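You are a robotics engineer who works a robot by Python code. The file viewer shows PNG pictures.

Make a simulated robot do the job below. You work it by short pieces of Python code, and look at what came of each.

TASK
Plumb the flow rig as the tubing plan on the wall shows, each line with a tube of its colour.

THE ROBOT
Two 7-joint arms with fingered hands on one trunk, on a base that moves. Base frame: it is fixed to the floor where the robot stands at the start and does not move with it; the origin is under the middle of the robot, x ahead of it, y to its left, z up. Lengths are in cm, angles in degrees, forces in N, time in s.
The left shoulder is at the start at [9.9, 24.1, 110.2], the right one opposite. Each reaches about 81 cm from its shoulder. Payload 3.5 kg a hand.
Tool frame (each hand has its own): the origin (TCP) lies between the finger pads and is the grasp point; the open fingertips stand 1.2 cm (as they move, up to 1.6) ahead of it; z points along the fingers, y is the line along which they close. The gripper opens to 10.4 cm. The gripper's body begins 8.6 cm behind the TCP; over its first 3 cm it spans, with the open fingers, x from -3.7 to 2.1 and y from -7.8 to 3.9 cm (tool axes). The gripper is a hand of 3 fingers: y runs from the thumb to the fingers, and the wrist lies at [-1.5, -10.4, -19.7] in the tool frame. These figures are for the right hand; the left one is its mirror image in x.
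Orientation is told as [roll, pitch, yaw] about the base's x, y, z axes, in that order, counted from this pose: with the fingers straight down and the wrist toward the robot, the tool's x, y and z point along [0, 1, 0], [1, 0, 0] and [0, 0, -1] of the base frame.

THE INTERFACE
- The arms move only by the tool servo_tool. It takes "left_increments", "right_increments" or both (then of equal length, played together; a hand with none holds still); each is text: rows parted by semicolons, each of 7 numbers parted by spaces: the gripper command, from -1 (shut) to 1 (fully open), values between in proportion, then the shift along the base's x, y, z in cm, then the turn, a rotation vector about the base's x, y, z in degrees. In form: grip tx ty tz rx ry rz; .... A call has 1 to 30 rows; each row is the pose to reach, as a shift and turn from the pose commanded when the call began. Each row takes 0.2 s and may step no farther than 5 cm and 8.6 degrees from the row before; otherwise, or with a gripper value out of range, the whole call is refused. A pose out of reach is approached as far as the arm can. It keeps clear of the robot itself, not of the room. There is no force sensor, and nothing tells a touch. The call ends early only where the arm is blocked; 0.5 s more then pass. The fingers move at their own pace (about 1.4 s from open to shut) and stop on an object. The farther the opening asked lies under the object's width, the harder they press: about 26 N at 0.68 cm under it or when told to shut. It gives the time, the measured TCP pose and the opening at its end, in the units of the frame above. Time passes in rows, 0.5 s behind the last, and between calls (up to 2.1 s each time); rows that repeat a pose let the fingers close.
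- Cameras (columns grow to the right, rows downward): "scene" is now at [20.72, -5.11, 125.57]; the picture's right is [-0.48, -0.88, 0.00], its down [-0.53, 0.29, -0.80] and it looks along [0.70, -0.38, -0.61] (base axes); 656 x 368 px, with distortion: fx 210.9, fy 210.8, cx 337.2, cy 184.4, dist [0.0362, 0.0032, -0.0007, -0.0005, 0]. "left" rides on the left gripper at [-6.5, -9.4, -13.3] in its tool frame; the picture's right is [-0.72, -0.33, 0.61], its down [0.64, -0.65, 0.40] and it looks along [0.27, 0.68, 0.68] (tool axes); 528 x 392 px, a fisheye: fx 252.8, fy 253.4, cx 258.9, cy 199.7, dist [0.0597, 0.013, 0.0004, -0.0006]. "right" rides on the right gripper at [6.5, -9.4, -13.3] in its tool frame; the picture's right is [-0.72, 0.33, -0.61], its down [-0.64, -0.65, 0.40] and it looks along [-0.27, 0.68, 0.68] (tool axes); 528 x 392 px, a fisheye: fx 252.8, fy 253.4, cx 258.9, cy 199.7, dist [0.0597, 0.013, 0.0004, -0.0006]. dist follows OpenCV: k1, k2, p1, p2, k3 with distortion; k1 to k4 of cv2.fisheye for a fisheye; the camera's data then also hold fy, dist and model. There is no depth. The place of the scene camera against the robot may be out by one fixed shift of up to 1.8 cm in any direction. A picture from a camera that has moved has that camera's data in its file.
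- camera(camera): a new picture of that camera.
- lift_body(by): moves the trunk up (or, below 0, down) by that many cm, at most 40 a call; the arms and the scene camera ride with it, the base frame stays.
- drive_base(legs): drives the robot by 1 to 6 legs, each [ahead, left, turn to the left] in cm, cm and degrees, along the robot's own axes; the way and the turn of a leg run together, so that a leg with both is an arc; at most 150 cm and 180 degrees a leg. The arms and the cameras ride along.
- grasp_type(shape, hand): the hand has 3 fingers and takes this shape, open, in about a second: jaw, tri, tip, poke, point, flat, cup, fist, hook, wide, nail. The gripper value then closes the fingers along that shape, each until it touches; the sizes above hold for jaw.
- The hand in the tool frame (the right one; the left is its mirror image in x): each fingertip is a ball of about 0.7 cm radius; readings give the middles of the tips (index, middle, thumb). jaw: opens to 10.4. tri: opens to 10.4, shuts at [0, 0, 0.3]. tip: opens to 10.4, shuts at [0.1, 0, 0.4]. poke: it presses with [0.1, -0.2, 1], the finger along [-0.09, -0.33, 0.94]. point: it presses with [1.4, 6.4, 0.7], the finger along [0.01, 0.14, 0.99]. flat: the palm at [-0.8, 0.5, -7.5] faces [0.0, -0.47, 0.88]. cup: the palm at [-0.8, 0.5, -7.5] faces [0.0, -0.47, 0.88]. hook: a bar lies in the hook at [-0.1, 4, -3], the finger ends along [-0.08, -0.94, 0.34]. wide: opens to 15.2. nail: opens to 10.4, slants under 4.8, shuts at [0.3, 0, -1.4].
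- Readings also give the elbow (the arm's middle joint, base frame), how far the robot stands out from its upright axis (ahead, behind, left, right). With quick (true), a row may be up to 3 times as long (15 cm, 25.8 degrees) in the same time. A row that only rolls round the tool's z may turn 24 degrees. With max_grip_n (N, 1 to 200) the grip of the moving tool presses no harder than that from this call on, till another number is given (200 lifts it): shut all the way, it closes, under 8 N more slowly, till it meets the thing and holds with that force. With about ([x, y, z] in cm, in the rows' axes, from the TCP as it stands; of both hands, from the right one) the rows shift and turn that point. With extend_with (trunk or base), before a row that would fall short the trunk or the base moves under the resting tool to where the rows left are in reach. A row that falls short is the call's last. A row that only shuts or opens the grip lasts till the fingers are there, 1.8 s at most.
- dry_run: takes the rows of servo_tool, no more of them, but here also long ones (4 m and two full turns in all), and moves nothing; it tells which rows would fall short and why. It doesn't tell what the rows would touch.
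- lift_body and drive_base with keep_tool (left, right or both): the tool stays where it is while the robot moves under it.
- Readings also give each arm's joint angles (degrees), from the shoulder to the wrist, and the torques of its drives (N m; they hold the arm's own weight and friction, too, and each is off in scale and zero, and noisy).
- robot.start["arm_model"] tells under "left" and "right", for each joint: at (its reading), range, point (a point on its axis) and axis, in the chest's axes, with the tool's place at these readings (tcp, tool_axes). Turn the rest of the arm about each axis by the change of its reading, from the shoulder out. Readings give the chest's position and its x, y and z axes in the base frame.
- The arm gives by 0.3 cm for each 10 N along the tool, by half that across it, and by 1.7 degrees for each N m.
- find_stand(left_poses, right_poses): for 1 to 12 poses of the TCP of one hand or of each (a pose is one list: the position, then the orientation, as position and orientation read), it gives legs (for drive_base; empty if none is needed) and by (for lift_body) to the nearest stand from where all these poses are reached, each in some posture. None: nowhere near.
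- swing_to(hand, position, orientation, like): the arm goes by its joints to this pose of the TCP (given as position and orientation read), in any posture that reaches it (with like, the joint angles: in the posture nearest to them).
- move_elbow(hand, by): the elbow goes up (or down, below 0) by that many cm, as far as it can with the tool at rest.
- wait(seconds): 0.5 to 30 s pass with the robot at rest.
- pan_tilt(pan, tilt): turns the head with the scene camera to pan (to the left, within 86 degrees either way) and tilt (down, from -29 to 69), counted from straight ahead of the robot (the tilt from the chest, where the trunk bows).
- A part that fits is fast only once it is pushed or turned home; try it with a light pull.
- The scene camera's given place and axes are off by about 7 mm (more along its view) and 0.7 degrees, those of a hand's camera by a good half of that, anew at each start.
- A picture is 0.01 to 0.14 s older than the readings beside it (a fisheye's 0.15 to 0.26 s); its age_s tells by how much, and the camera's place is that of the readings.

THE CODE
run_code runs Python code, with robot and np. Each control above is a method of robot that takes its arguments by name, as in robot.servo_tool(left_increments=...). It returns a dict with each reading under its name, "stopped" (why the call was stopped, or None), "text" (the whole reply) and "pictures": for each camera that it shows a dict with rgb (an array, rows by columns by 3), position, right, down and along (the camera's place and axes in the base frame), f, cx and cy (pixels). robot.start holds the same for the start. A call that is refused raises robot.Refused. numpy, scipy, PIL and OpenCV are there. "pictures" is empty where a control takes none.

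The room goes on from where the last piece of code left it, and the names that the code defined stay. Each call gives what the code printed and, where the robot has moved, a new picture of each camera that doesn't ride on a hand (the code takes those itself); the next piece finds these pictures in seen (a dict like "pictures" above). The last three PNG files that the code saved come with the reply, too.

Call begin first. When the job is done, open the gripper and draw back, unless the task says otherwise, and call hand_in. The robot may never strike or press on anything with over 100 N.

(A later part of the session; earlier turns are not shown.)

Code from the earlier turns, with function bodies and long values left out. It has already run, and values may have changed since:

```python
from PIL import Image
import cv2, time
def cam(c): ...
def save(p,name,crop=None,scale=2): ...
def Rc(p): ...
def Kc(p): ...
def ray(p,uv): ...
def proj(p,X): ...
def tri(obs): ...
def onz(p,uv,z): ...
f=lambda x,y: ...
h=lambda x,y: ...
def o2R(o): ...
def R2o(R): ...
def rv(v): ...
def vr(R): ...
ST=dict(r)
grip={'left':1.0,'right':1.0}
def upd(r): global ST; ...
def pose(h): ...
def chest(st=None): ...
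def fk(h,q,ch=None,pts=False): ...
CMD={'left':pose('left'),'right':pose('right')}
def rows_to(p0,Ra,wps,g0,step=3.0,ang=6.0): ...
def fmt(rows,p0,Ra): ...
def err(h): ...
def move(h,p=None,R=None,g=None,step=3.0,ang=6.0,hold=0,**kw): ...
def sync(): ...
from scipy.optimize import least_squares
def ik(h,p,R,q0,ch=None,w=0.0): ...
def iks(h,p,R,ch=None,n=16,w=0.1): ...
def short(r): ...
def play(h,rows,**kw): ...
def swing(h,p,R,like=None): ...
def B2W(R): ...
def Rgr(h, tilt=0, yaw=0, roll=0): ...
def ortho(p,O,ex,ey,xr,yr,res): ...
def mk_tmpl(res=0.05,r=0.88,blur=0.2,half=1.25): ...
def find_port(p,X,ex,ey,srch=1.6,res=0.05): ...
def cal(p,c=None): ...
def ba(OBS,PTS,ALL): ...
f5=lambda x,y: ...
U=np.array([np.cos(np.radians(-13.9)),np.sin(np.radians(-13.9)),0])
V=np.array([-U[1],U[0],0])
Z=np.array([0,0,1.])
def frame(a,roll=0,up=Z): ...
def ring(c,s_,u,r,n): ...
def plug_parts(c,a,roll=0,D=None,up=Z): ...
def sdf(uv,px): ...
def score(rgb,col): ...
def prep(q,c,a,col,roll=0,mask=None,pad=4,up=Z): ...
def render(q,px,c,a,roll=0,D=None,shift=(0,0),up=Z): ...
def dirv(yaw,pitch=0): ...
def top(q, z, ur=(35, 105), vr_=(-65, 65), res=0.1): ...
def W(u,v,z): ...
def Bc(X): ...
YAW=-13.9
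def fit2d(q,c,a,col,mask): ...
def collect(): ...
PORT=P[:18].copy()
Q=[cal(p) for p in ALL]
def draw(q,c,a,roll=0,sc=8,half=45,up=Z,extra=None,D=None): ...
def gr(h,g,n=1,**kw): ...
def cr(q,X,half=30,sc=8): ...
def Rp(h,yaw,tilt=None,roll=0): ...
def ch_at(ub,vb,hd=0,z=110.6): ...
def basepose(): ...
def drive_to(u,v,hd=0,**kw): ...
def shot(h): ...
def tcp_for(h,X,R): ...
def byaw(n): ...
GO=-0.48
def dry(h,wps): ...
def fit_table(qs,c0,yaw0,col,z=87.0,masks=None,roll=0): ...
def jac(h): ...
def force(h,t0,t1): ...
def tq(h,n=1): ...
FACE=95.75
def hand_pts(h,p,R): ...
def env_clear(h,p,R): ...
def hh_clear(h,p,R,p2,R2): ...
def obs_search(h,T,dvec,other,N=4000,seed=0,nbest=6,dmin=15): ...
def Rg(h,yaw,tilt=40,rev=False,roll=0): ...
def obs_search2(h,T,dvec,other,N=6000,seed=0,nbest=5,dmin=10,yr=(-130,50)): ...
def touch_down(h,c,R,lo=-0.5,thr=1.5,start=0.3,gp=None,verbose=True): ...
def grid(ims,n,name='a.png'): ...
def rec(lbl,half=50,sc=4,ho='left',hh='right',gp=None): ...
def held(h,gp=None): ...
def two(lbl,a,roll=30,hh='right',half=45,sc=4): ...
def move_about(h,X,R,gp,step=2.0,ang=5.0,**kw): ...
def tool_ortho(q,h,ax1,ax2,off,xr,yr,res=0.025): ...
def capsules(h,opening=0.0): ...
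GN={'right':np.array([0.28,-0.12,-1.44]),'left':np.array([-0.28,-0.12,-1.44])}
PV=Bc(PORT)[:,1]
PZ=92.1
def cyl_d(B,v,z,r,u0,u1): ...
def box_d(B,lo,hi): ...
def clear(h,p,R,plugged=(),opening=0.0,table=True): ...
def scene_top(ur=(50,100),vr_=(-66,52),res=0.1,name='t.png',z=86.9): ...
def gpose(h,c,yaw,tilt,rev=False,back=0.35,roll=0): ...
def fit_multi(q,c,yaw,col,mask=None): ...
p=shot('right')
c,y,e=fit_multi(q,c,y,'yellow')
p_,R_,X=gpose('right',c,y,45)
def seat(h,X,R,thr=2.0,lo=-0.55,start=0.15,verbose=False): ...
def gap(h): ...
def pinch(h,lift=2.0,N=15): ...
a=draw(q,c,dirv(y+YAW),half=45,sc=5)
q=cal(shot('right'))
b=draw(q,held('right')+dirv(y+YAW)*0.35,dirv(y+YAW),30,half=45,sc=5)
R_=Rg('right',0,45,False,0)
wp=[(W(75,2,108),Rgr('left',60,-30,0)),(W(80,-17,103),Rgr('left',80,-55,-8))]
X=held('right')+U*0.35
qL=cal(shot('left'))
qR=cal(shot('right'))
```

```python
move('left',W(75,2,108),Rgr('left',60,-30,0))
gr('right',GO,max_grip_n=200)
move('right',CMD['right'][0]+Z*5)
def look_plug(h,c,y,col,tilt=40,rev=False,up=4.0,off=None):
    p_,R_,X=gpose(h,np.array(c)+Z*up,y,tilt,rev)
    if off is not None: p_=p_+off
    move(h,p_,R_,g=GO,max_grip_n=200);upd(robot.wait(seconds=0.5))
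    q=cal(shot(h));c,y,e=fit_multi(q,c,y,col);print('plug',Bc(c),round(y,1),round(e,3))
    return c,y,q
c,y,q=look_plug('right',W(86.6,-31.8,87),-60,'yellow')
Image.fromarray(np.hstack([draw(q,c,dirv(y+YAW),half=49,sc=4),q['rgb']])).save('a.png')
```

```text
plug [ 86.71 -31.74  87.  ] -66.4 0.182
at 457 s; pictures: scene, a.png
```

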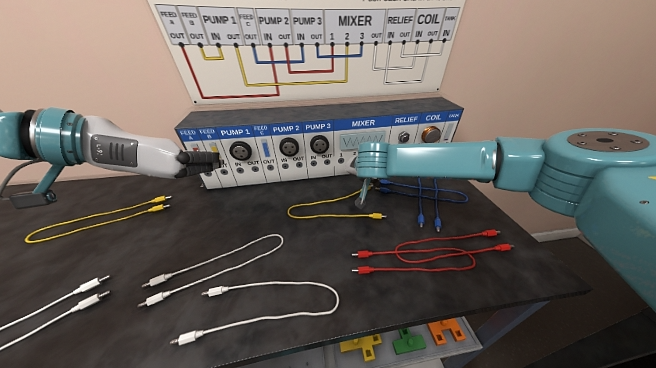

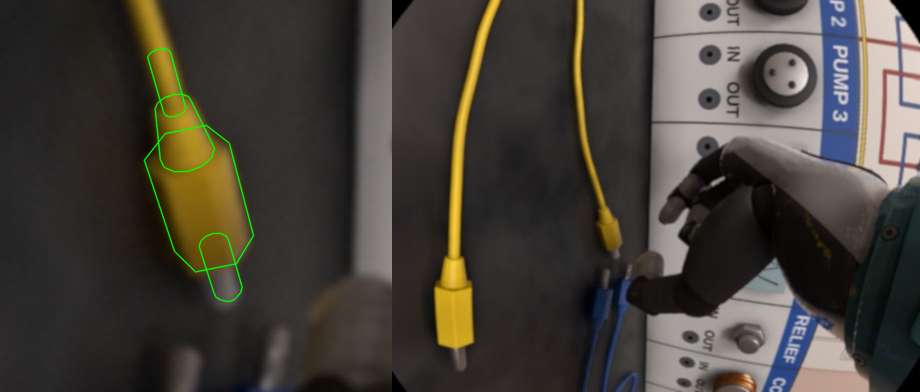

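```python
def score(rgb,col):
    f_=rgb.astype(np.float32);R_,G_,B_=f_[...,0],f_[...,1],f_[...,2];S=R_+G_+B_+45
    if col=='white': return np.sqrt(np.minimum(G_,B_*1.1))*16
    if col=='yellow': return (np.minimum(R_,G_*1.3)-B_)/S*400
    if col=='red': return (R_-np.maximum(G_,B_))/S*400
    if col=='blue': return (B_-R_)/S*400
for z in [87.0,86.8,86.6]:
    c2,y2,e=fit_table([q],c,y+YAW,'yellow',z=z);print(Bc(c2),y2-YAW,e)
qs=cal(shot('scene'))
c,y,e=fit_table([q],c,y+YAW,'yellow',z=86.8);y-=YAW
a=draw(q,c,dirv(y+YAW),half=45,sc=4)
p_,R_,X=gpose('right',np.r_[c[:2],87.0],y,40,roll=-4)
move('right',p_+Z*3,R_)
seat('right',X,R_,thr=2.5)
ims=[a]
def own(h,lbl,y,roll=30,X=None,sc=4):
    q=cal(shot(h));X=held(h)+dirv(y+YAW)*0.35 if X is None else X
    im=draw(q,X,dirv(y+YAW),roll,half=45,sc=sc);im=np.clip(255*(im/255.)**0.7,0,255).astype(np.uint8)
    cv2.putText(im,lbl+' %.2f'%gap(h),(5,20),0,0.6,(0,255,0),1);ims.append(im);return q
own('right','down',y,0,c)
gr('right',-1,1,max_grip_n=5);upd(robot.wait(seconds=1.0));own('right','shut',y)
upd(robot.wait(seconds=1.0));own('right','shut2',y)
move('right',CMD['right'][0]+Z*1.2,step=0.6);own('right','lift',y)
upd(robot.wait(seconds=3));own('right','3s',y)
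gr('right',-1,1,max_grip_n=15);upd(robot.wait(seconds=3));own('right','15N',y)
upd(robot.wait(seconds=8));own('right','8s',y)
grid(ims,4)
```

```text
[ 86.5 -31.7  87. ] -69.39887590181941 0.1171553609453225
[ 86.83 -31.84  86.8 ] -69.68063106950811 0.10812579260095324
[ 87.16 -31.98  86.6 ] -70.13401170125155 0.10324554707253637
touch dz -0.15 [-0.1, -1.2, -2.1, -3.9] z 86.93
at 484 s; pictures: scene, a.png
```

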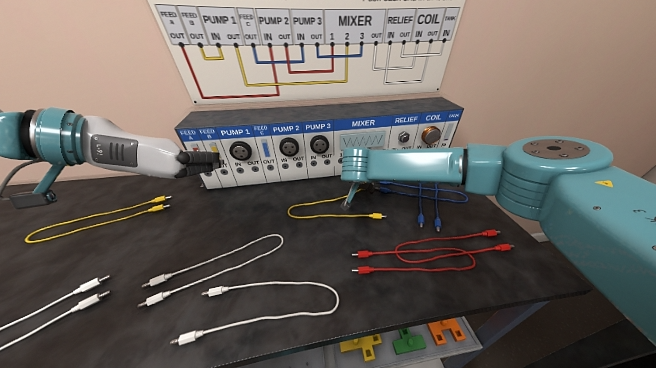

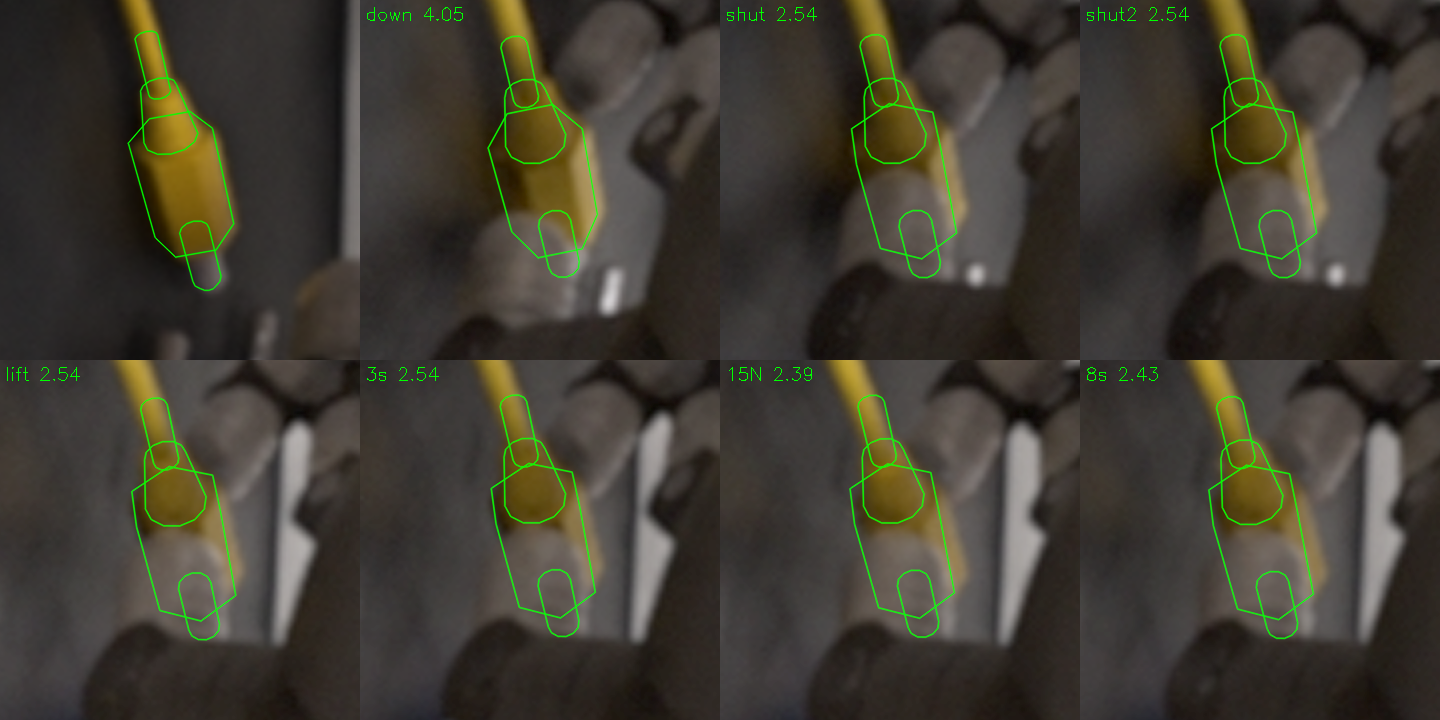

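```python
move_about('right',W(85,-31,89.3),Rg('right',-40,40),GN['right'])
move_about('right',W(86,-30,89.8),Rg('right',0,40),GN['right'])
print(gap('right'))
R_=Rg('right',0,40,False,-20)
move_about('right',W(FACE-2.85-1.5,PV[10],PZ),R_,GN['right'])
print(gap('right'),ST['right_joint angles'])
move('left',W(85,-17,104),Rgr('left',80,-50,-8))
upd(robot.wait(seconds=0.5));print(ST['left_joint angles'],gap('right'))
X=held('right')+U*0.35
qL=cal(shot('left'));qR=cal(shot('right'))
def portring(k,r=0.3): return ring(PORT[k-1],V,Z,r,24)
ex_=[portring(k,r) for k in (10,11,12) for r in (0.3,0.88)]
Image.fromarray(np.hstack([draw(qL,X,U,10,half=45,sc=8,extra=ex_),draw(qR,X,U,10,half=60,sc=6,extra=ex_)])).save('a.png')
```

```text
2.43
1.76 [109.7, 25.9, -112.3, 63.7, 106.0, -38.2, -76.4]
[72.8, 12.6, -39.6, 64.0, 117.2, -61.2, -142.6] 0.9
at 491 s; pictures: scene, a.png
```

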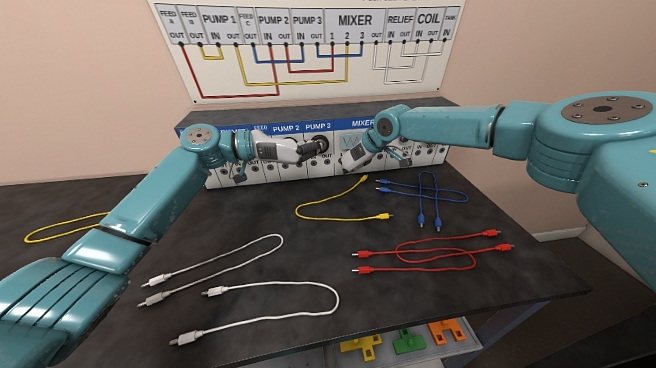

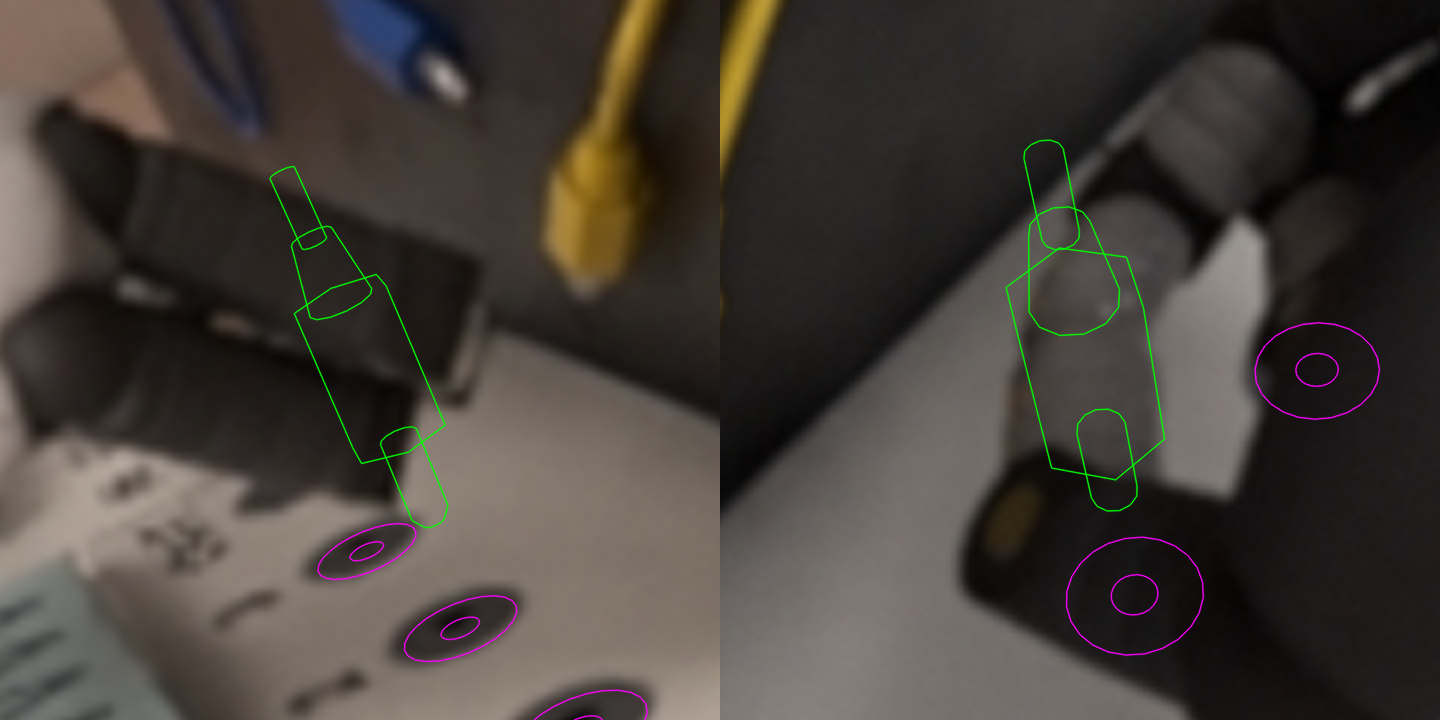

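```python
move('left',W(75,8,108),Rgr('left',60,-30,0))
gr('right',GO,max_grip_n=200)
move('right',W(80,-28,100),Rg('right',0,30))
move('left',W(74,16,102),Rgr('left',42,-3,-27))
move('right',W(68,-12,100),Rg('right',87,0,True))
c,y,q=look_plug('right',W(62.5,4.6,87),90,'white',tilt=10,rev=True,up=5,off=-V*1.5)
move('left',W(74.4,7.5,93.0),Rgr('left',42,-3,-27));print(ST['left_joint angles'],Bc(ST['left_elbow']))
p_,R_,X=gpose('right',c,y,30,True,back=0.3)
move('right',p_+Z*3,R_)
seat('right',X,R_,thr=2.5)
ims=[]
def endon(lbl,ho='left',hh='right',half=36,sc=4):
    q=cal(shot(ho));im=cr(q,held(hh),half,sc).copy()
    cv2.putText(im,lbl+' %.2f'%gap(hh),(5,20),0,0.6,(0,255,0),1);ims.append(im)
gr('right',-1,1,max_grip_n=5);upd(robot.wait(seconds=1.5));endon('shut')
move('right',CMD['right'][0]+Z*1.5,step=0.6);endon('lift')
gr('right',-1,1,max_grip_n=15);upd(robot.wait(seconds=2));endon('15N')
X1=X+Z*1.5
for ro in [-20,0,20,0]:
    move_about('right',X1+Z*1.0,Rg('right',y,30,True,ro),GN['right']);endon('roll%d'%ro)
    if gap('right')<2: break
if gap('right')>2:
    move_about('right',X1+Z*4.0,Rg('right',y,30,True,0),GN['right']);endon('up')
    move_about('right',X1+Z*4.0,Rg('right',y-30,30,True,0),GN['right']);endon('yaw-30')
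    move_about('right',X1+Z*0.5,Rg('right',y,30,True,0),GN['right']);endon('back')
grid(ims,5)
```

```text
plug [62.24  5.03 87.  ] 92.0 0.068
[44.7, 66.0, -40.3, 110.8, 122.1, -29.5, -93.0] [ 38.85  38.38 101.79]
touch dz -0.25 [0.4, 0.1, -0.5, -1.9, -4.3] z 86.81
at 530 s; pictures: scene, a.png
```

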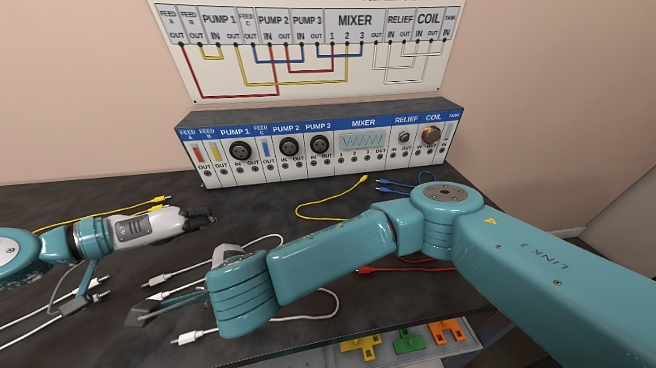

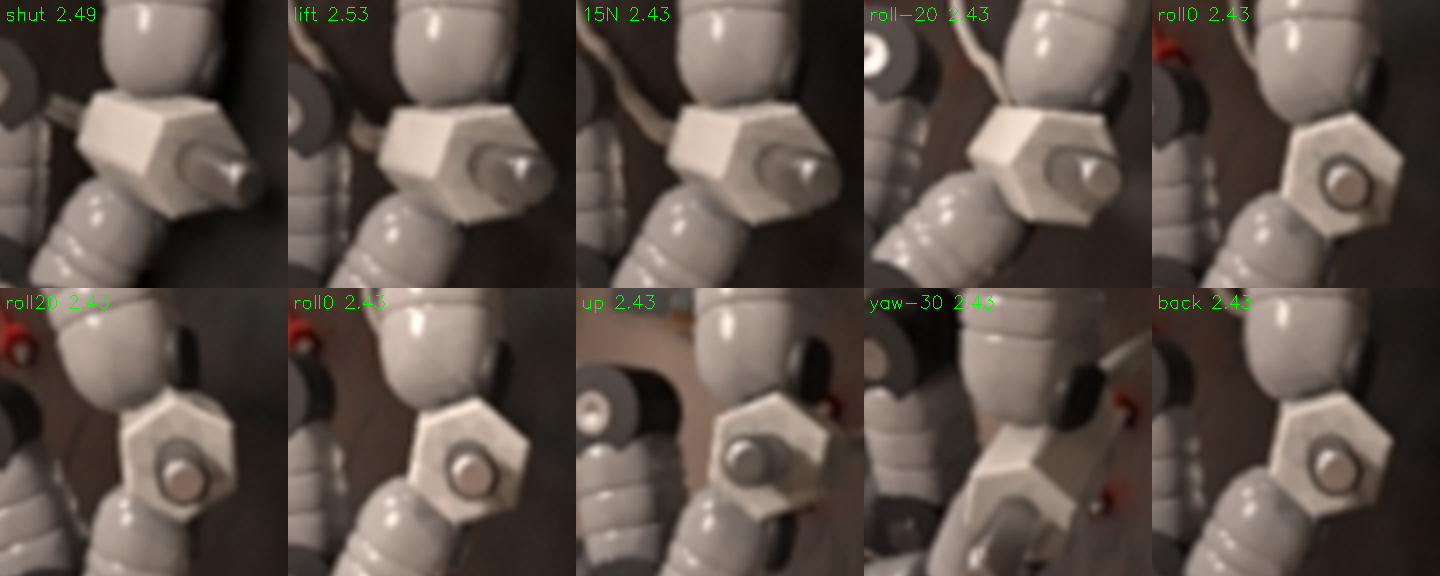

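```python
move_about('right',X+Z*0.3,Rg('right',y,15,True,0),GN['right'])
gr('right',GO,max_grip_n=200)
c,y,q=look_plug('right',c,y,'white',tilt=10,rev=True,up=5,off=-V*1.5)
TT=12
p_,R_,X=gpose('right',c,y,TT,True,back=0.5)
move('right',p_+Z*3,R_)
seat('right',X,R_,thr=1.5)
ims=[];ims2=[]
def both(lbl,yy,roll=0):
    endon(lbl);q=cal(shot('right'));ft=np.array(ST['right_fingertips']);Xh,Rh=pose('right')
    a_=Rh@np.array([np.cos(np.radians(TT)),0,np.sin(np.radians(TT))])
    ims2.append(draw(q,held('right')+a_*0.5+Rh[:,2]*0.3,a_,0,half=36,sc=4,up=-Rh[:,2]))
gr('right',-1,1,max_grip_n=5);upd(robot.wait(seconds=1.5));both('shut',y)
move('right',CMD['right'][0]+Z*1.5,step=0.6)
gr('right',-1,1,max_grip_n=15);upd(robot.wait(seconds=2));both('15N',y)
X1=X+Z*2.5
for ro in [-20,0,35,0]:
    move_about('right',X1+Z*(1.5 if ro>30 else 0),Rg('right',y,TT,True,ro),GN['right'])
    if ro!=-20: both('roll%d'%ro,y)
    if gap('right')<2: break
gr('right',-1,1,max_grip_n=26);upd(robot.wait(seconds=6));both('26N',y)
grid(ims+ims2,len(ims))
```

```text
plug [62.18  5.   87.  ] 88.9 0.076
touch dz -0.25 [0.2, 0.1, 0.3, -1.1, -3.6] z 86.93
at 562 s; pictures: scene, a.png
```

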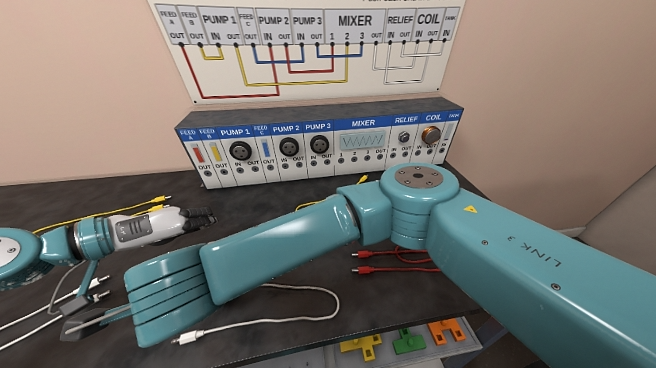

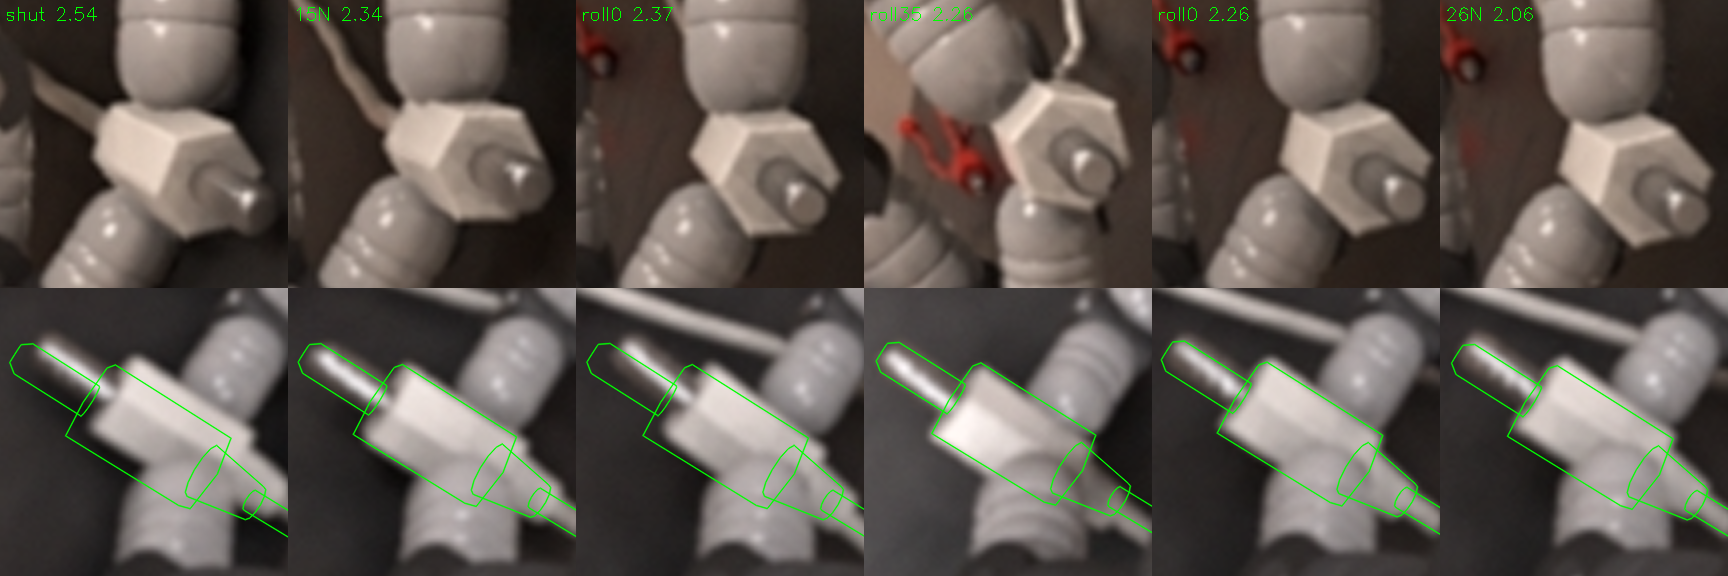

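```python
gr('right',-1,1,max_grip_n=10)
move_about('right',X+Z*0.7,Rg('right',y,TT,True,0),GN['right'])
gr('right',GO,max_grip_n=200)
move('right',CMD['right'][0]+Z*7)
move('left',W(72,25,108),Rgr('left',42,-3,0))
move('right',W(68,-27,93),Rg('right',85,12,True))
upd(robot.wait(seconds=0.5));q1=cal(shot('right'))
move('right',W(70,-38,93),Rg('right',85,12,True))
upd(robot.wait(seconds=0.5));q2=cal(shot('right'))
Image.fromarray(np.vstack([top(q1,86.4,(55,70),(-50,-20),0.04),top(q2,86.4,(55,70),(-50,-20),0.04)])).save('a.png')
```

```text
at 572 s; pictures: scene, a.png
```

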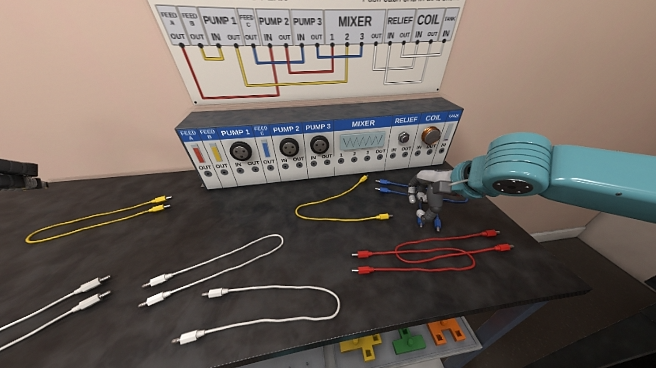

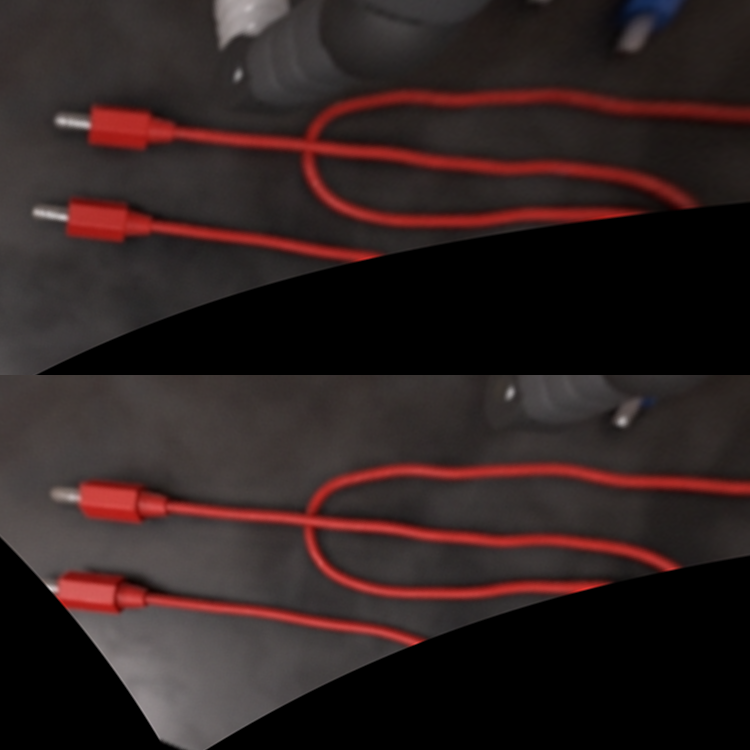

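```python
move('right',W(62,-35,108),Rg('right',120,12,True))
upd(robot.pan_tilt(pan=-62,tilt=30))
move('right',W(62,-25,128),Rg('right',120,12,True))
qa=cal(shot('scene'))
move('left',W(68,15,112),Rg('left',-70,12,True))
drive_to(20,-28)
qb=cal(shot('scene'))
Image.fromarray(np.hstack([qa['rgb'],qb['rgb']])).save('a.png')
upd(robot.pan_tilt(pan=0,tilt=38))
```

```text
base [ 20.  -27.1  -0.7]
at 586 s; pictures: scene, a.png
```

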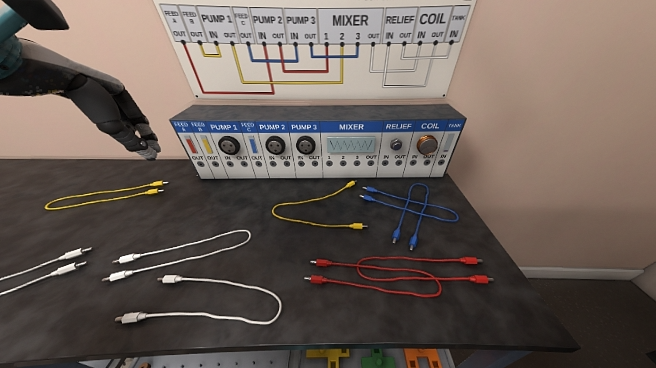

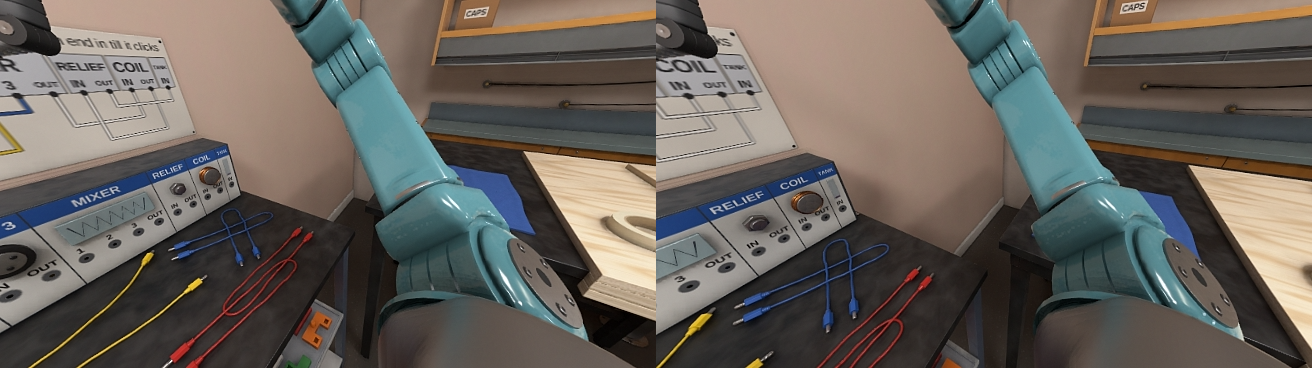

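```python
print('table corner',tri([(qa,(366,204)),(qb,(342,243))]),Bc(tri([(qa,(366,204)),(qb,(342,243)),(Q[21],(571,177)),(Q[27],(524,204))])[0]))
X=tri([(qa,(523,152)),(qb,(529,164))]);print('board far',Bc(X[0]),X[1])
X=tri([(qa,(507,176)),(qb,(516,196))]);print('mat',Bc(X[0]),X[1])
for z in (90,94,98): print(z,Bc(onz(qa,(578,290),z)),Bc(onz(qa,(580,270),z)),Bc(onz(qb,(650,360),z)))
print('leg',Bc(onz(qa,(366,355),0)))
```

```text
table corner (array([ 31.05, -75.09,  96.11]), [array([0.4, 0.2]), array([-0.5, -0.3])]) [ 49.33 -68.59  92.95]
board far [  -0.61 -153.3    88.37] [array([-0.4,  0.1]), array([ 0.5, -0.2])]
mat [  10.6  -113.53   91.15] [array([ 0.7, -0.2]), array([-0.8,  0.2])]
90 [  5.27 -66.15  90.  ] [  3.18 -72.36  90.  ] [  1.3  -71.92  90.  ]
94 [  8.16 -61.56  94.  ] [  6.29 -67.13  94.  ] [  4.62 -68.31  94.  ]
98 [ 11.06 -56.96  98.  ] [  9.4  -61.89  98.  ] [  7.94 -64.69  98.  ]
leg [ 44.57 -72.49   0.  ]
at 586 s; pictures: none, as the robot has not moved
```

```python
def ins_pose(h,k,tilt,roll,d,back=0.5,sink=0.4):
    R=Rg(h,0,tilt,True,roll);up=rv([0,0,YAW])@rv([roll,0,0])@Z
    X=W(FACE-1.1-back-d,PV[k-1],PZ)+up*sink
    return X-R@GN[h],R
for h_,k,pl_ in [('left',10,[11]),('left',8,[9]),('left',7,[8]),('left',6,[7]),('right',14,[13]),('right',15,[14]),('right',16,[15]),('right',17,[16]),('right',18,[17])]:
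    s_=1 if h_=='right' else -1
    print(h_,k,[(t,max([(clear(h_,*ins_pose(h_,k,t,ro*s_,0),pl_,0.5),ro) for ro in range(10,66,5)],key=lambda x:x[0][0]-0.002*x[1])) for t in (12,18,24)])
for hd in (0,-15):
  ch=ch_at(21,-33,hd,112.6)
  for nm,(p_,R_) in [('ins11',ins_pose('left',11,15,-30,0)),('pick',gpose('left',W(89,-31,87),-45,15,True)[:2])]:
    print(hd,nm,[(s_[0].round(0).tolist(),round(s_[2])) for s_ in iks('left',p_,R_,ch,n=8)[:2]])
print(ST['left_joint angles'])
```

```text
left 10 [(12, ((-0.16, 'p3'), 10)), (18, ((0.33, 'mixer'), 15)), (24, ((0.49, 'mixer'), 20))]
left 8 [(12, ((-0.5, 'p3'), 10)), (18, ((-0.07, 'p3'), 10)), (24, ((0.23, 'p3'), 15))]
left 7 [(12, ((-0.16, 'p2'), 15)), (18, ((0.38, 'p2'), 20)), (24, ((0.76, 'rig'), 20))]
left 6 [(12, ((-0.5, 'p2'), 10)), (18, ((-0.07, 'p2'), 10)), (24, ((0.23, 'p2'), 15))]
right 14 [(12, ((-0.78, 'relief'), 20)), (18, ((-0.07, 'relief'), 20)), (24, ((0.62, 'relief'), 20))]
right 15 [(12, ((-0.81, 'relief'), 45)), (18, ((-0.26, 'coil'), 55)), (24, ((0.14, 'relief'), 60))]
right 16 [(12, ((-0.86, 'coil'), 10)), (18, ((-0.14, 'coil'), 15)), (24, ((0.54, 'coil'), 15))]
right 17 [(12, ((-0.7, 'coil'), 65)), (18, ((-0.77, 'coil'), 10)), (24, ((-0.36, 'coil'), 10))]
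right 18 [(12, ((0.74, 'rig'), 35)), (18, ((0.75, 'rig'), 35)), (24, ((0.76, 'rig'), 30))]
0 ins11 []
0 pick [([94.0, 1.0, -93.0, 59.0, 45.0, -81.0, 114.0], 24), ([97.0, 0.0, -100.0, 59.0, -129.0, 78.0, -63.0], 23)]
-15 ins11 [([100.0, 21.0, -85.0, 52.0, -108.0, 90.0, -36.0], 25), ([96.0, 20.0, -76.0, 52.0, 64.0, -93.0, 143.0], 22)]
-15 pick [([96.0, 28.0, -97.0, 85.0, -133.0, 88.0, -53.0], 27), ([94.0, 28.0, -93.0, 85.0, 44.0, -90.0, 125.0], 25)]
[102.4, 60.9, -49.4, 122.2, 76.7, -107.3, 76.7]
at 586 s; pictures: none, as the robot has not moved
```

```python
upd(robot.grasp_type(shape='nail',hand='left'));grip['left']=1
gr('left',GO,max_grip_n=200)
drive_to(21,-33,-12)
upd(robot.pan_tilt(pan=10,tilt=38))
qs=scene_top((66,98),(-66,-2),0.08,name=None)
c0=W(90.3,-31.0,87)
c,y,e=fit_multi(qs,c0,-45,'yellow');print(Bc(c),y,e)
p_,R_,X=gpose('left',c,y,18,True,back=0.5);print(clear('left',p_,R_,opening=1.4,table=False),ST['left_fingertips'])
move('left',p_+Z*10-U*6,R_);print(ST['left_joint angles'])
c,y,q=look_plug('left',c,y,'yellow',tilt=18,rev=True,up=3,off=-dirv(y+YAW)*2-U*0.5)
Image.fromarray(np.hstack([draw(q,c,dirv(y+YAW),half=49,sc=4),q['rgb']])).save('a.png')
p_,R_,X=gpose('left',c,y,18,True,back=0.5);print(clear('left',p_,R_,opening=1.4,table=False),ST['left_joint angles'])
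```

```text
base [ 20.9 -33.2 -11.3]
[ 91.6  -32.06  87.  ] -59.81700837252831 0.36993605350764336
(-0.81, 'rig') [[-0.19, 2.18, -1.35], [0.96, -0.2, -4.74], [-0.24, -2.18, -1.47]]
[90.6, 29.9, -73.2, 98.3, 41.6, -96.6, 106.6]
plug [ 91.7  -32.64  87.  ] -48.4 0.16
(-0.12, 'rig') [85.0, 30.0, -76.4, 87.6, 36.5, -83.6, 103.5]
at 595 s; pictures: scene, a.png
```

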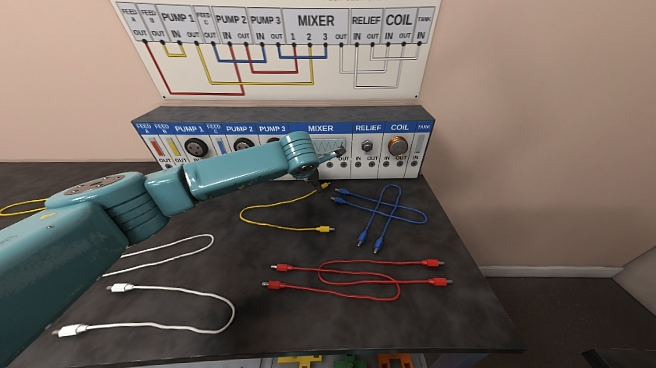

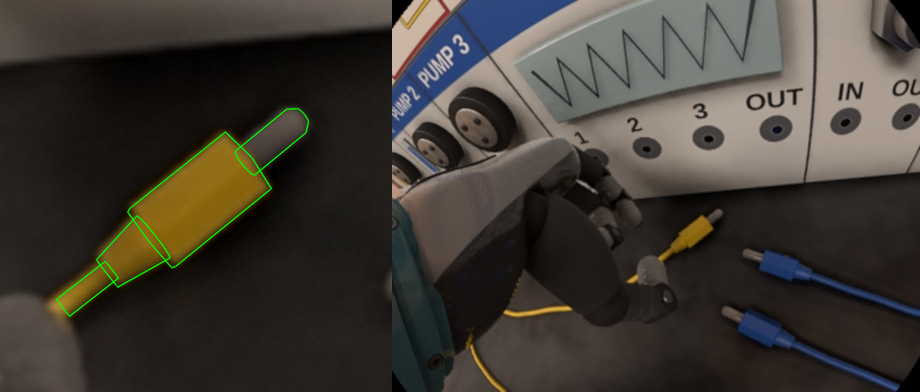

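```python
p_,R_,X=gpose('left',c,-36,18,True,back=0.45);print(clear('left',p_,R_,opening=1.2,table=False),clear('left',p_+Z*2,R_,opening=1.2,table=False))
move('left',p_+Z*2-U*0.6,R_,g=-0.53,step=1.5)
seat('left',X,R_,thr=1.5)
ims=[]
def own(h,lbl,tilt,sc=4,half=40,back=0.5,sink=0.3):
    q=cal(shot(h));Xh,Rh=pose(h);s_=1 if h=='right' else -1
    a_=Rh@np.array([s_*np.cos(np.radians(tilt)),0,np.sin(np.radians(tilt))])
    im=draw(q,held(h)+a_*back+Rh[:,2]*sink,a_,0,half=half,sc=sc,up=-Rh[:,2])
    cv2.putText(im,lbl+' %.2f'%gap(h),(5,20),0,0.6,(0,255,0),1);ims.append(im);return q
gr('left',-1,1,max_grip_n=5);upd(robot.wait(seconds=1.5));own('left','shut',18)
move('left',CMD['left'][0]+Z*1.5,step=0.6)
gr('left',-1,1,max_grip_n=15);upd(robot.wait(seconds=2));own('left','15N',18)
move_about('left',W(87,-30,89),Rg('left',0,18,True),GN['left'],step=1.5,ang=4);own('left','turn',18)
move_about('left',W(87,-30,90),Rg('left',0,18,True,-22),GN['left'],step=1.5,ang=4);own('left','roll',18)
upd(robot.wait(seconds=5));own('left','5s',18)
grid(ims,5);print(ST['left_joint angles'])
```

```text
(0.88, 'rig') (0.88, 'rig')
touch dz -0.15 [0.2, 0.2, -0.1, -1.8] z 86.92
[84.7, 18.5, -68.2, 74.8, 48.7, -107.6, 156.5]
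at 620 s; pictures: scene, a.png
```

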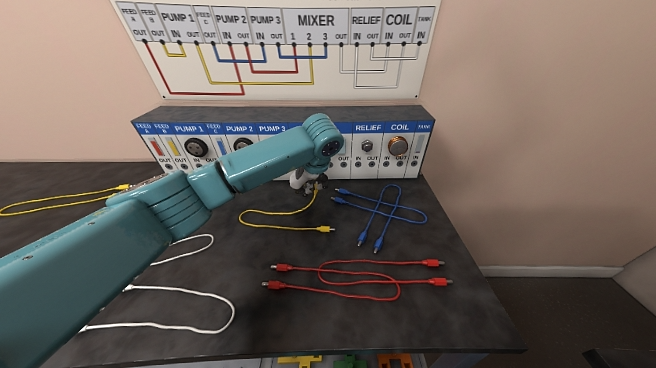

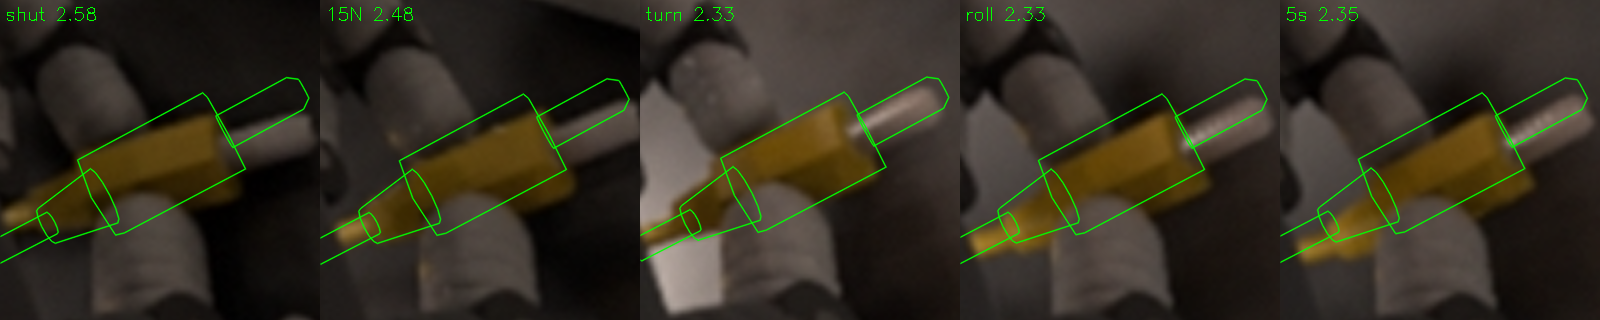

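```python
oth=ins_pose('left',11,18,-22,1.4)
res=obs_search2('right',PORT[10]-U*1,W(-0.5,-0.8,0.35),oth,N=12000,nbest=6,yr=(-70,50))
for o in res: print('  ',round(o[1]),Bc(o[2]),np.round(o[4]),o[5].round(),o[6].round(),round(o[7]),o[8])
print(ST['right_joint angles'],Bc(pose('right')[0]))
```

```text
22 [ 83.63 -30.62  94.03] [ 64.  63. -39.] [-136.  104.] [  86.    0.  -67.   56.   99.  -65. -161.] 11 [ 54.63 -61.88 105.48]
   22 [ 84.59 -30.93  93.24] [ 59.  62. -35.] [-112.  115.] [  85.   -1.  -67.   54.   99.  -63. -157.] 15 [ 54.6 -61.5 105.2]
   22 [ 86.69 -31.86  91.3 ] [ 54.  56. -40.] [-65. 122.] [  88.   -2.  -75.   53.   94.  -57. -147.] 21 [ 54.96 -60.69 106.46]
   22 [ 81.25 -29.76  96.2 ] [ 68.  63. -27.] [-177.  121.] [  86.   -3.  -60.   50.  105.  -75. -161.] 11 [ 54.83 -60.58 105.84]
   22 [ 85.23 -30.48  93.49] [ 54.  66. -38.] [-109.  101.] [  85.    1.  -70.   59.   96.  -56. -153.] 19 [ 54.41 -62.39 104.88]
   24 [ 82.2  -31.71  97.02] [ 63.  66. -21.] [-153.  118.] [  85.   -2.  -56.   48.  107.  -76. -160.] 12 [ 54.69 -61.28 105.47]
[136.6, 39.8, -65.7, 93.5, 111.8, -94.9, 41.3] [ 60.29 -53.66 127.99]
at 620 s; pictures: none, as the robot has not moved
```

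```python
def move_ins(h,k,tilt,roll,d,off=(0,0,0),step=1.5,**kw):
    p_,R_=ins_pose(h,k,tilt,roll,d)
    return move_about(h,p_+R_@GN[h]+W(*off),R_,GN[h],step=step,ang=4,**kw)
move_ins('left',11,18,-22,3.0);print(gap('left'),ST['left_joint angles'])
RO=Rgr('right',62,59,-35)
wp=[(W(70,-50,108),Rgr('right',45,45,-15)),(W(79,-40,97),RO),(W(82.5,-35,94.5),RO)]
print(dry('right',wp))
for w_ in wp: move('right',*w_,g=-0.9);print(Bc(ST['right_elbow']))
upd(robot.wait(seconds=0.5))
def inhand0(h,tilt,back=0.5,sink=0.5):
    Xh,Rh=pose(h);s_=1 if h=='right' else -1
    a_=Rh@np.array([s_*np.cos(np.radians(tilt)),0,np.sin(np.radians(tilt))]);up=np.cross(a_,Rh[:,1])*s_
    up=up if up@Rh[:,2]<0 else -up
    return held(h)+a_*back-up*sink,a_,up
X,a_,up=inhand0('left',18)
qL=cal(shot('left'));qR=cal(shot('right'));qS=cal(shot('scene'))
ex_=[portring(k,r) for k in (10,11,12) for r in (0.3,0.88)]
Image.fromarray(np.hstack([draw(qL,X,a_,0,half=75,sc=4,extra=ex_,up=up),draw(qR,X,a_,0,half=50,sc=6,extra=ex_,up=up),draw(qS,X,a_,0,half=20,sc=15,extra=ex_,up=up)])).save('a.png')
```

```text
2.35 [89.8, 13.6, -67.5, 59.0, 48.0, -103.6, 147.1]
every row is in reach
[ 47.48 -79.15 110.54]
[ 50.85 -71.9  103.61]
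[ 53.36 -66.6  103.73]
at 629 s; pictures: scene, a.png
```

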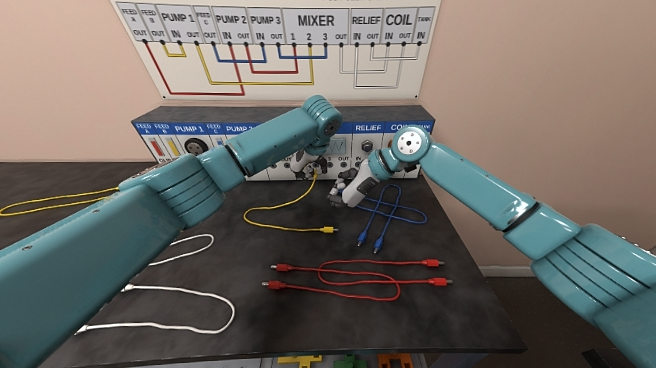

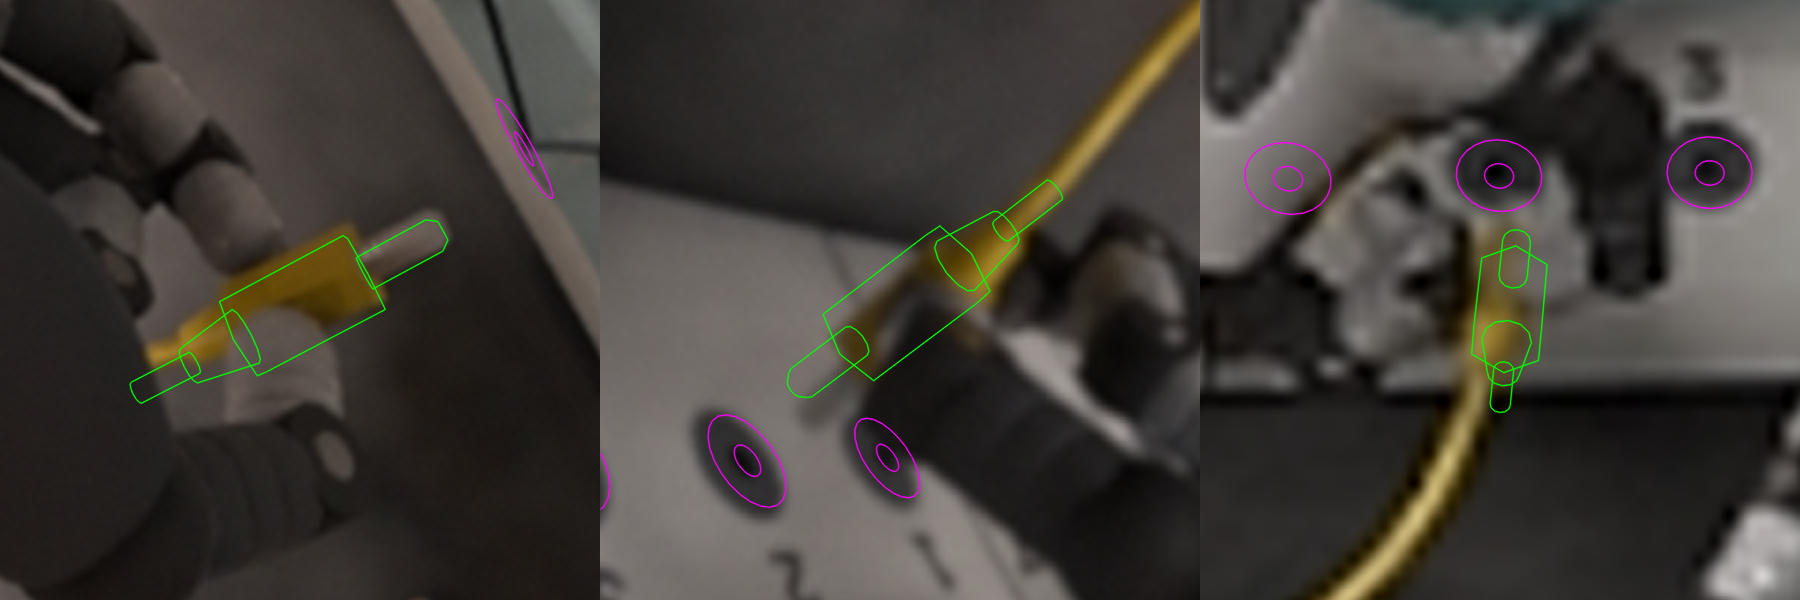

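```python
PORTM=np.array([W(FACE,PV[k],PZ) for k in range(18)])
def register(q,ks,minncc=0.9,verbose=True):
    obs=[]
    for k in ks:
        if not 1<=k<=18: continue
        f_=find_port(q,PORTM[k-1],-V,-Z,srch=0.7)
        if f_ and f_[1]>minncc: obs.append((k,f_[0]))
    if not obs: print('no ports');return q
    def mk(x):
        q2=dict(q);Rn=rv(x[:3])@Rc(q);q2['right'],q2['down'],q2['along']=Rn.T;q2['position']=q['position']+x[3:];return q2
    fun=lambda x:np.r_[np.concatenate([proj(mk(x),PORTM[k-1])-uv for k,uv in obs])/0.3,x[:3]/0.3,x[3:]/0.12]
    s_=least_squares(fun,np.zeros(6),loss='soft_l1');q2=mk(s_.x)
    if verbose: print('reg',[k for k,_ in obs],s_.x,'res',np.abs(s_.fun[:-6]*0.3).max().round(2))
    return q2
VW={}
def panel(q,X,hw=3.6,hh=2.0,res=0.01,gam=0.65):
    d=X-q['position'];d/=np.linalg.norm(d)
    e1=U-d*(d@U);e1/=np.linalg.norm(e1);e2=np.cross(d,e1)
    if e2[2]>0 and abs(d[2])<0.7: e1,e2=-e1,-e2
    im=ortho(q,X,e1,e2,(-hw,hw),(-hh,hh),res).astype(np.float32)
    im=np.clip((im/np.percentile(im,99.5))**gam*255,0,255).astype(np.uint8)
    def to(P_):
        dd=P_-q['position'];Y=q['position']+dd*(((X-q['position'])@d)/(dd@d))[...,None]-X
        return np.stack([(Y@e1+hw)/res,(Y@e2+hh)/res],-1)
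    def fr(px): 
        Y=X+e1*(px[0]*res-hw)+e2*(px[1]*res-hh);r_=Y-q['position'];return q['position'],r_/np.linalg.norm(r_)
    return im,to,fr
def overlay(im,to,c,a,up,k=None):
    for P_ in plug_parts(c,a,0,up=up):
        cv2.polylines(im,[cv2.convexHull((to(P_)*16).astype(np.int32))],True,(0,255,0),1,cv2.LINE_AA,4)
    if k:
        for r_ in (0.3,0.9): cv2.polylines(im,[(to(ring(PORTM[k-1],V,Z,r_,30))*16).astype(np.int32)],True,(255,0,255),1,cv2.LINE_AA,4)
        cv2.polylines(im,[(to(np.array([PORTM[k-1],PORTM[k-1]-U*7]))*16).astype(np.int32)],False,(255,0,255),1,cv2.LINE_AA,4)
INH={}
def plug_now(h):
    Xh,Rh=pose(h);c,a,up=INH[h];return Xh+Rh@c,Rh@a,Rh@up
def set_inh(h,c,a,up):
    Xh,Rh=pose(h);INH[h]=(Rh.T@(c-Xh),Rh.T@a,Rh.T@up)
def show(h,k,new=True,model=True,name='a.png',cams=None):
    o='left' if h=='right' else 'right'
    if new:
        VW['q']=[cal(shot(h)),register(cal(shot(o)),[k-2,k-1,k,k+1,k+2,k+3,k-3])]
    c,a,up=plug_now(h);ims=[];VW['fr']=[];VW['to']=[]
    for q in VW['q']:
        im,to,fr=panel(q,c+a*0.8);im=im.copy()
        if model: overlay(im,to,c,a,up,k)
        ims.append(im);VW['fr'].append(fr);VW['to'].append(to)
    Image.fromarray(np.hstack(ims)).save(name)
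    print('model tip/rear px',[ (to(np.array([c+a*2.3,c-a*2.1]))+[720*i,0]).round().astype(int).tolist() for i,to in enumerate(VW['to'])])
set_inh('left',X,a_,up)
show('left',11)
```

```text
reg [11, 12, 13] [ 0.04  0.04  0.14 -0.01  0.17 -0.01] res 0.45
model tip/rear px [[[511, 200], [75, 200]], [[1212, 199], [805, 201]]]
at 629 s; pictures: a.png
```

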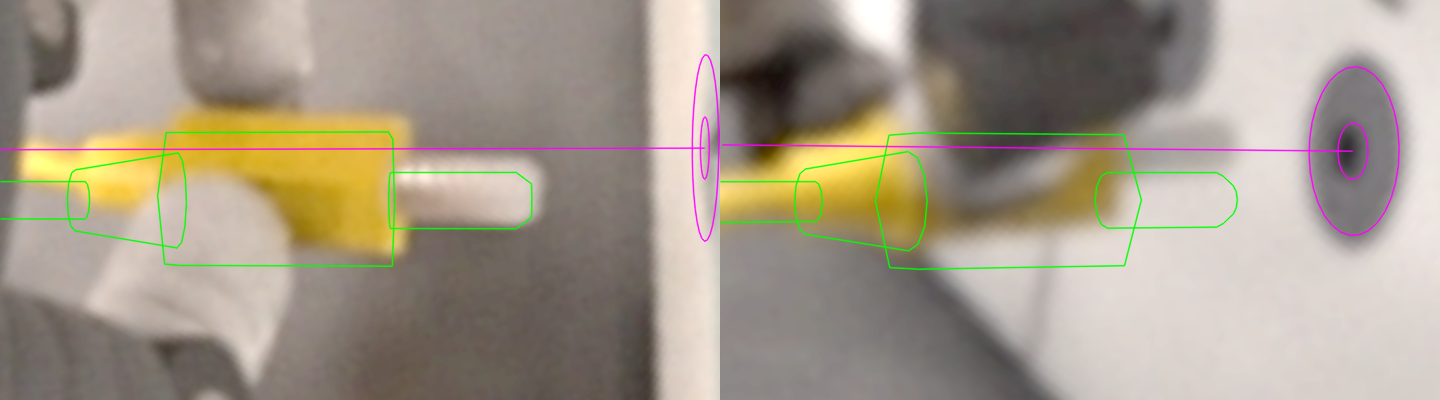

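```python
def tri_px(p0,p1):
    A=np.zeros((3,3));b=np.zeros(3)
    for fr,px,w in zip(VW['fr'],[p0,(p1[0]-720,p1[1])],[1,1.5]):
        o,d=fr(px);M=w*(np.eye(3)-np.outer(d,d));A+=M;b+=M@o
    return np.linalg.solve(A,b)
def meas(h,t0,r0,t1,r1,k=None):
    T=tri_px(t0,t1);B=tri_px(r0,r1);L=np.linalg.norm(T-B);a=(T-B)/L
    c=T-a*2.3;_,_,up=plug_now(h);set_inh(h,c,a,up);ab=Bc(a)
    print('len %.2f yaw %.1f pitch %.1f'%(L,np.degrees(np.arctan2(ab[1],ab[0])),np.degrees(np.arcsin(ab[2]))),'in-hand',INH[h][0]-GN[h],INH[h][1])
    if k: print('tip-port',Bc(c+a*2.5-PORTM[k-1]))
def aim(h,k,gapd,off=(0,0),R=None,step=1.0,fix=True,**kw):
    # put the stem's tip gapd before the face (below 0: inside), axis along the port's
    c,a,up=INH[h];Rc_=CMD[h][1] if R is None else R
    if fix:
        aw=Rc_@a;w=np.cross(aw,U);Rc_=rv(w/max(np.linalg.norm(w),1e-9)*np.degrees(np.arcsin(min(1,np.linalg.norm(w)))))@Rc_
    tip=c+a*2.5
    return move_about(h,PORTM[k-1]+W(-gapd,off[0],off[1]),Rc_,tip,step=step,ang=3,**kw)
meas('left',(522,191),(88,169),(1212,143),(805,183),11)
print(err('left'),ST['left_fingertips'])
aim('left',11,0.6);upd(robot.wait(seconds=0.5));print(err('left'),clear('left',*pose('left')),clear('left',pose('left')[0]+U*2.0,pose('left')[1]))
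show('left',11)
```

```text
len 4.32 yaw -3.8 pitch 7.3 in-hand [-0.43  0.04  0.34] [-0.97 -0.11  0.22]
tip-port [-1.67 -0.41  0.22]
(array([-0.13, -0.34, -0.28]), array([-0.16, -0.25, -0.09])) [[-0.32, 1.11, -1.4], [0.95, -0.29, -5.9], [-0.2, -1.4, -1.41]]
(array([-0.11, -0.31, -0.07]), array([-0.02, -0.12,  0.11])) (1.55, 'mixer') (-0.45, 'mixer')
reg [13] [ 0.09  0.02  0.26 -0.04  0.12  0.01] res 0.04
model tip/rear px [[[510, 200], [86, 201]], [[1209, 200], [810, 201]]]
at 630 s; pictures: scene, a.png
```

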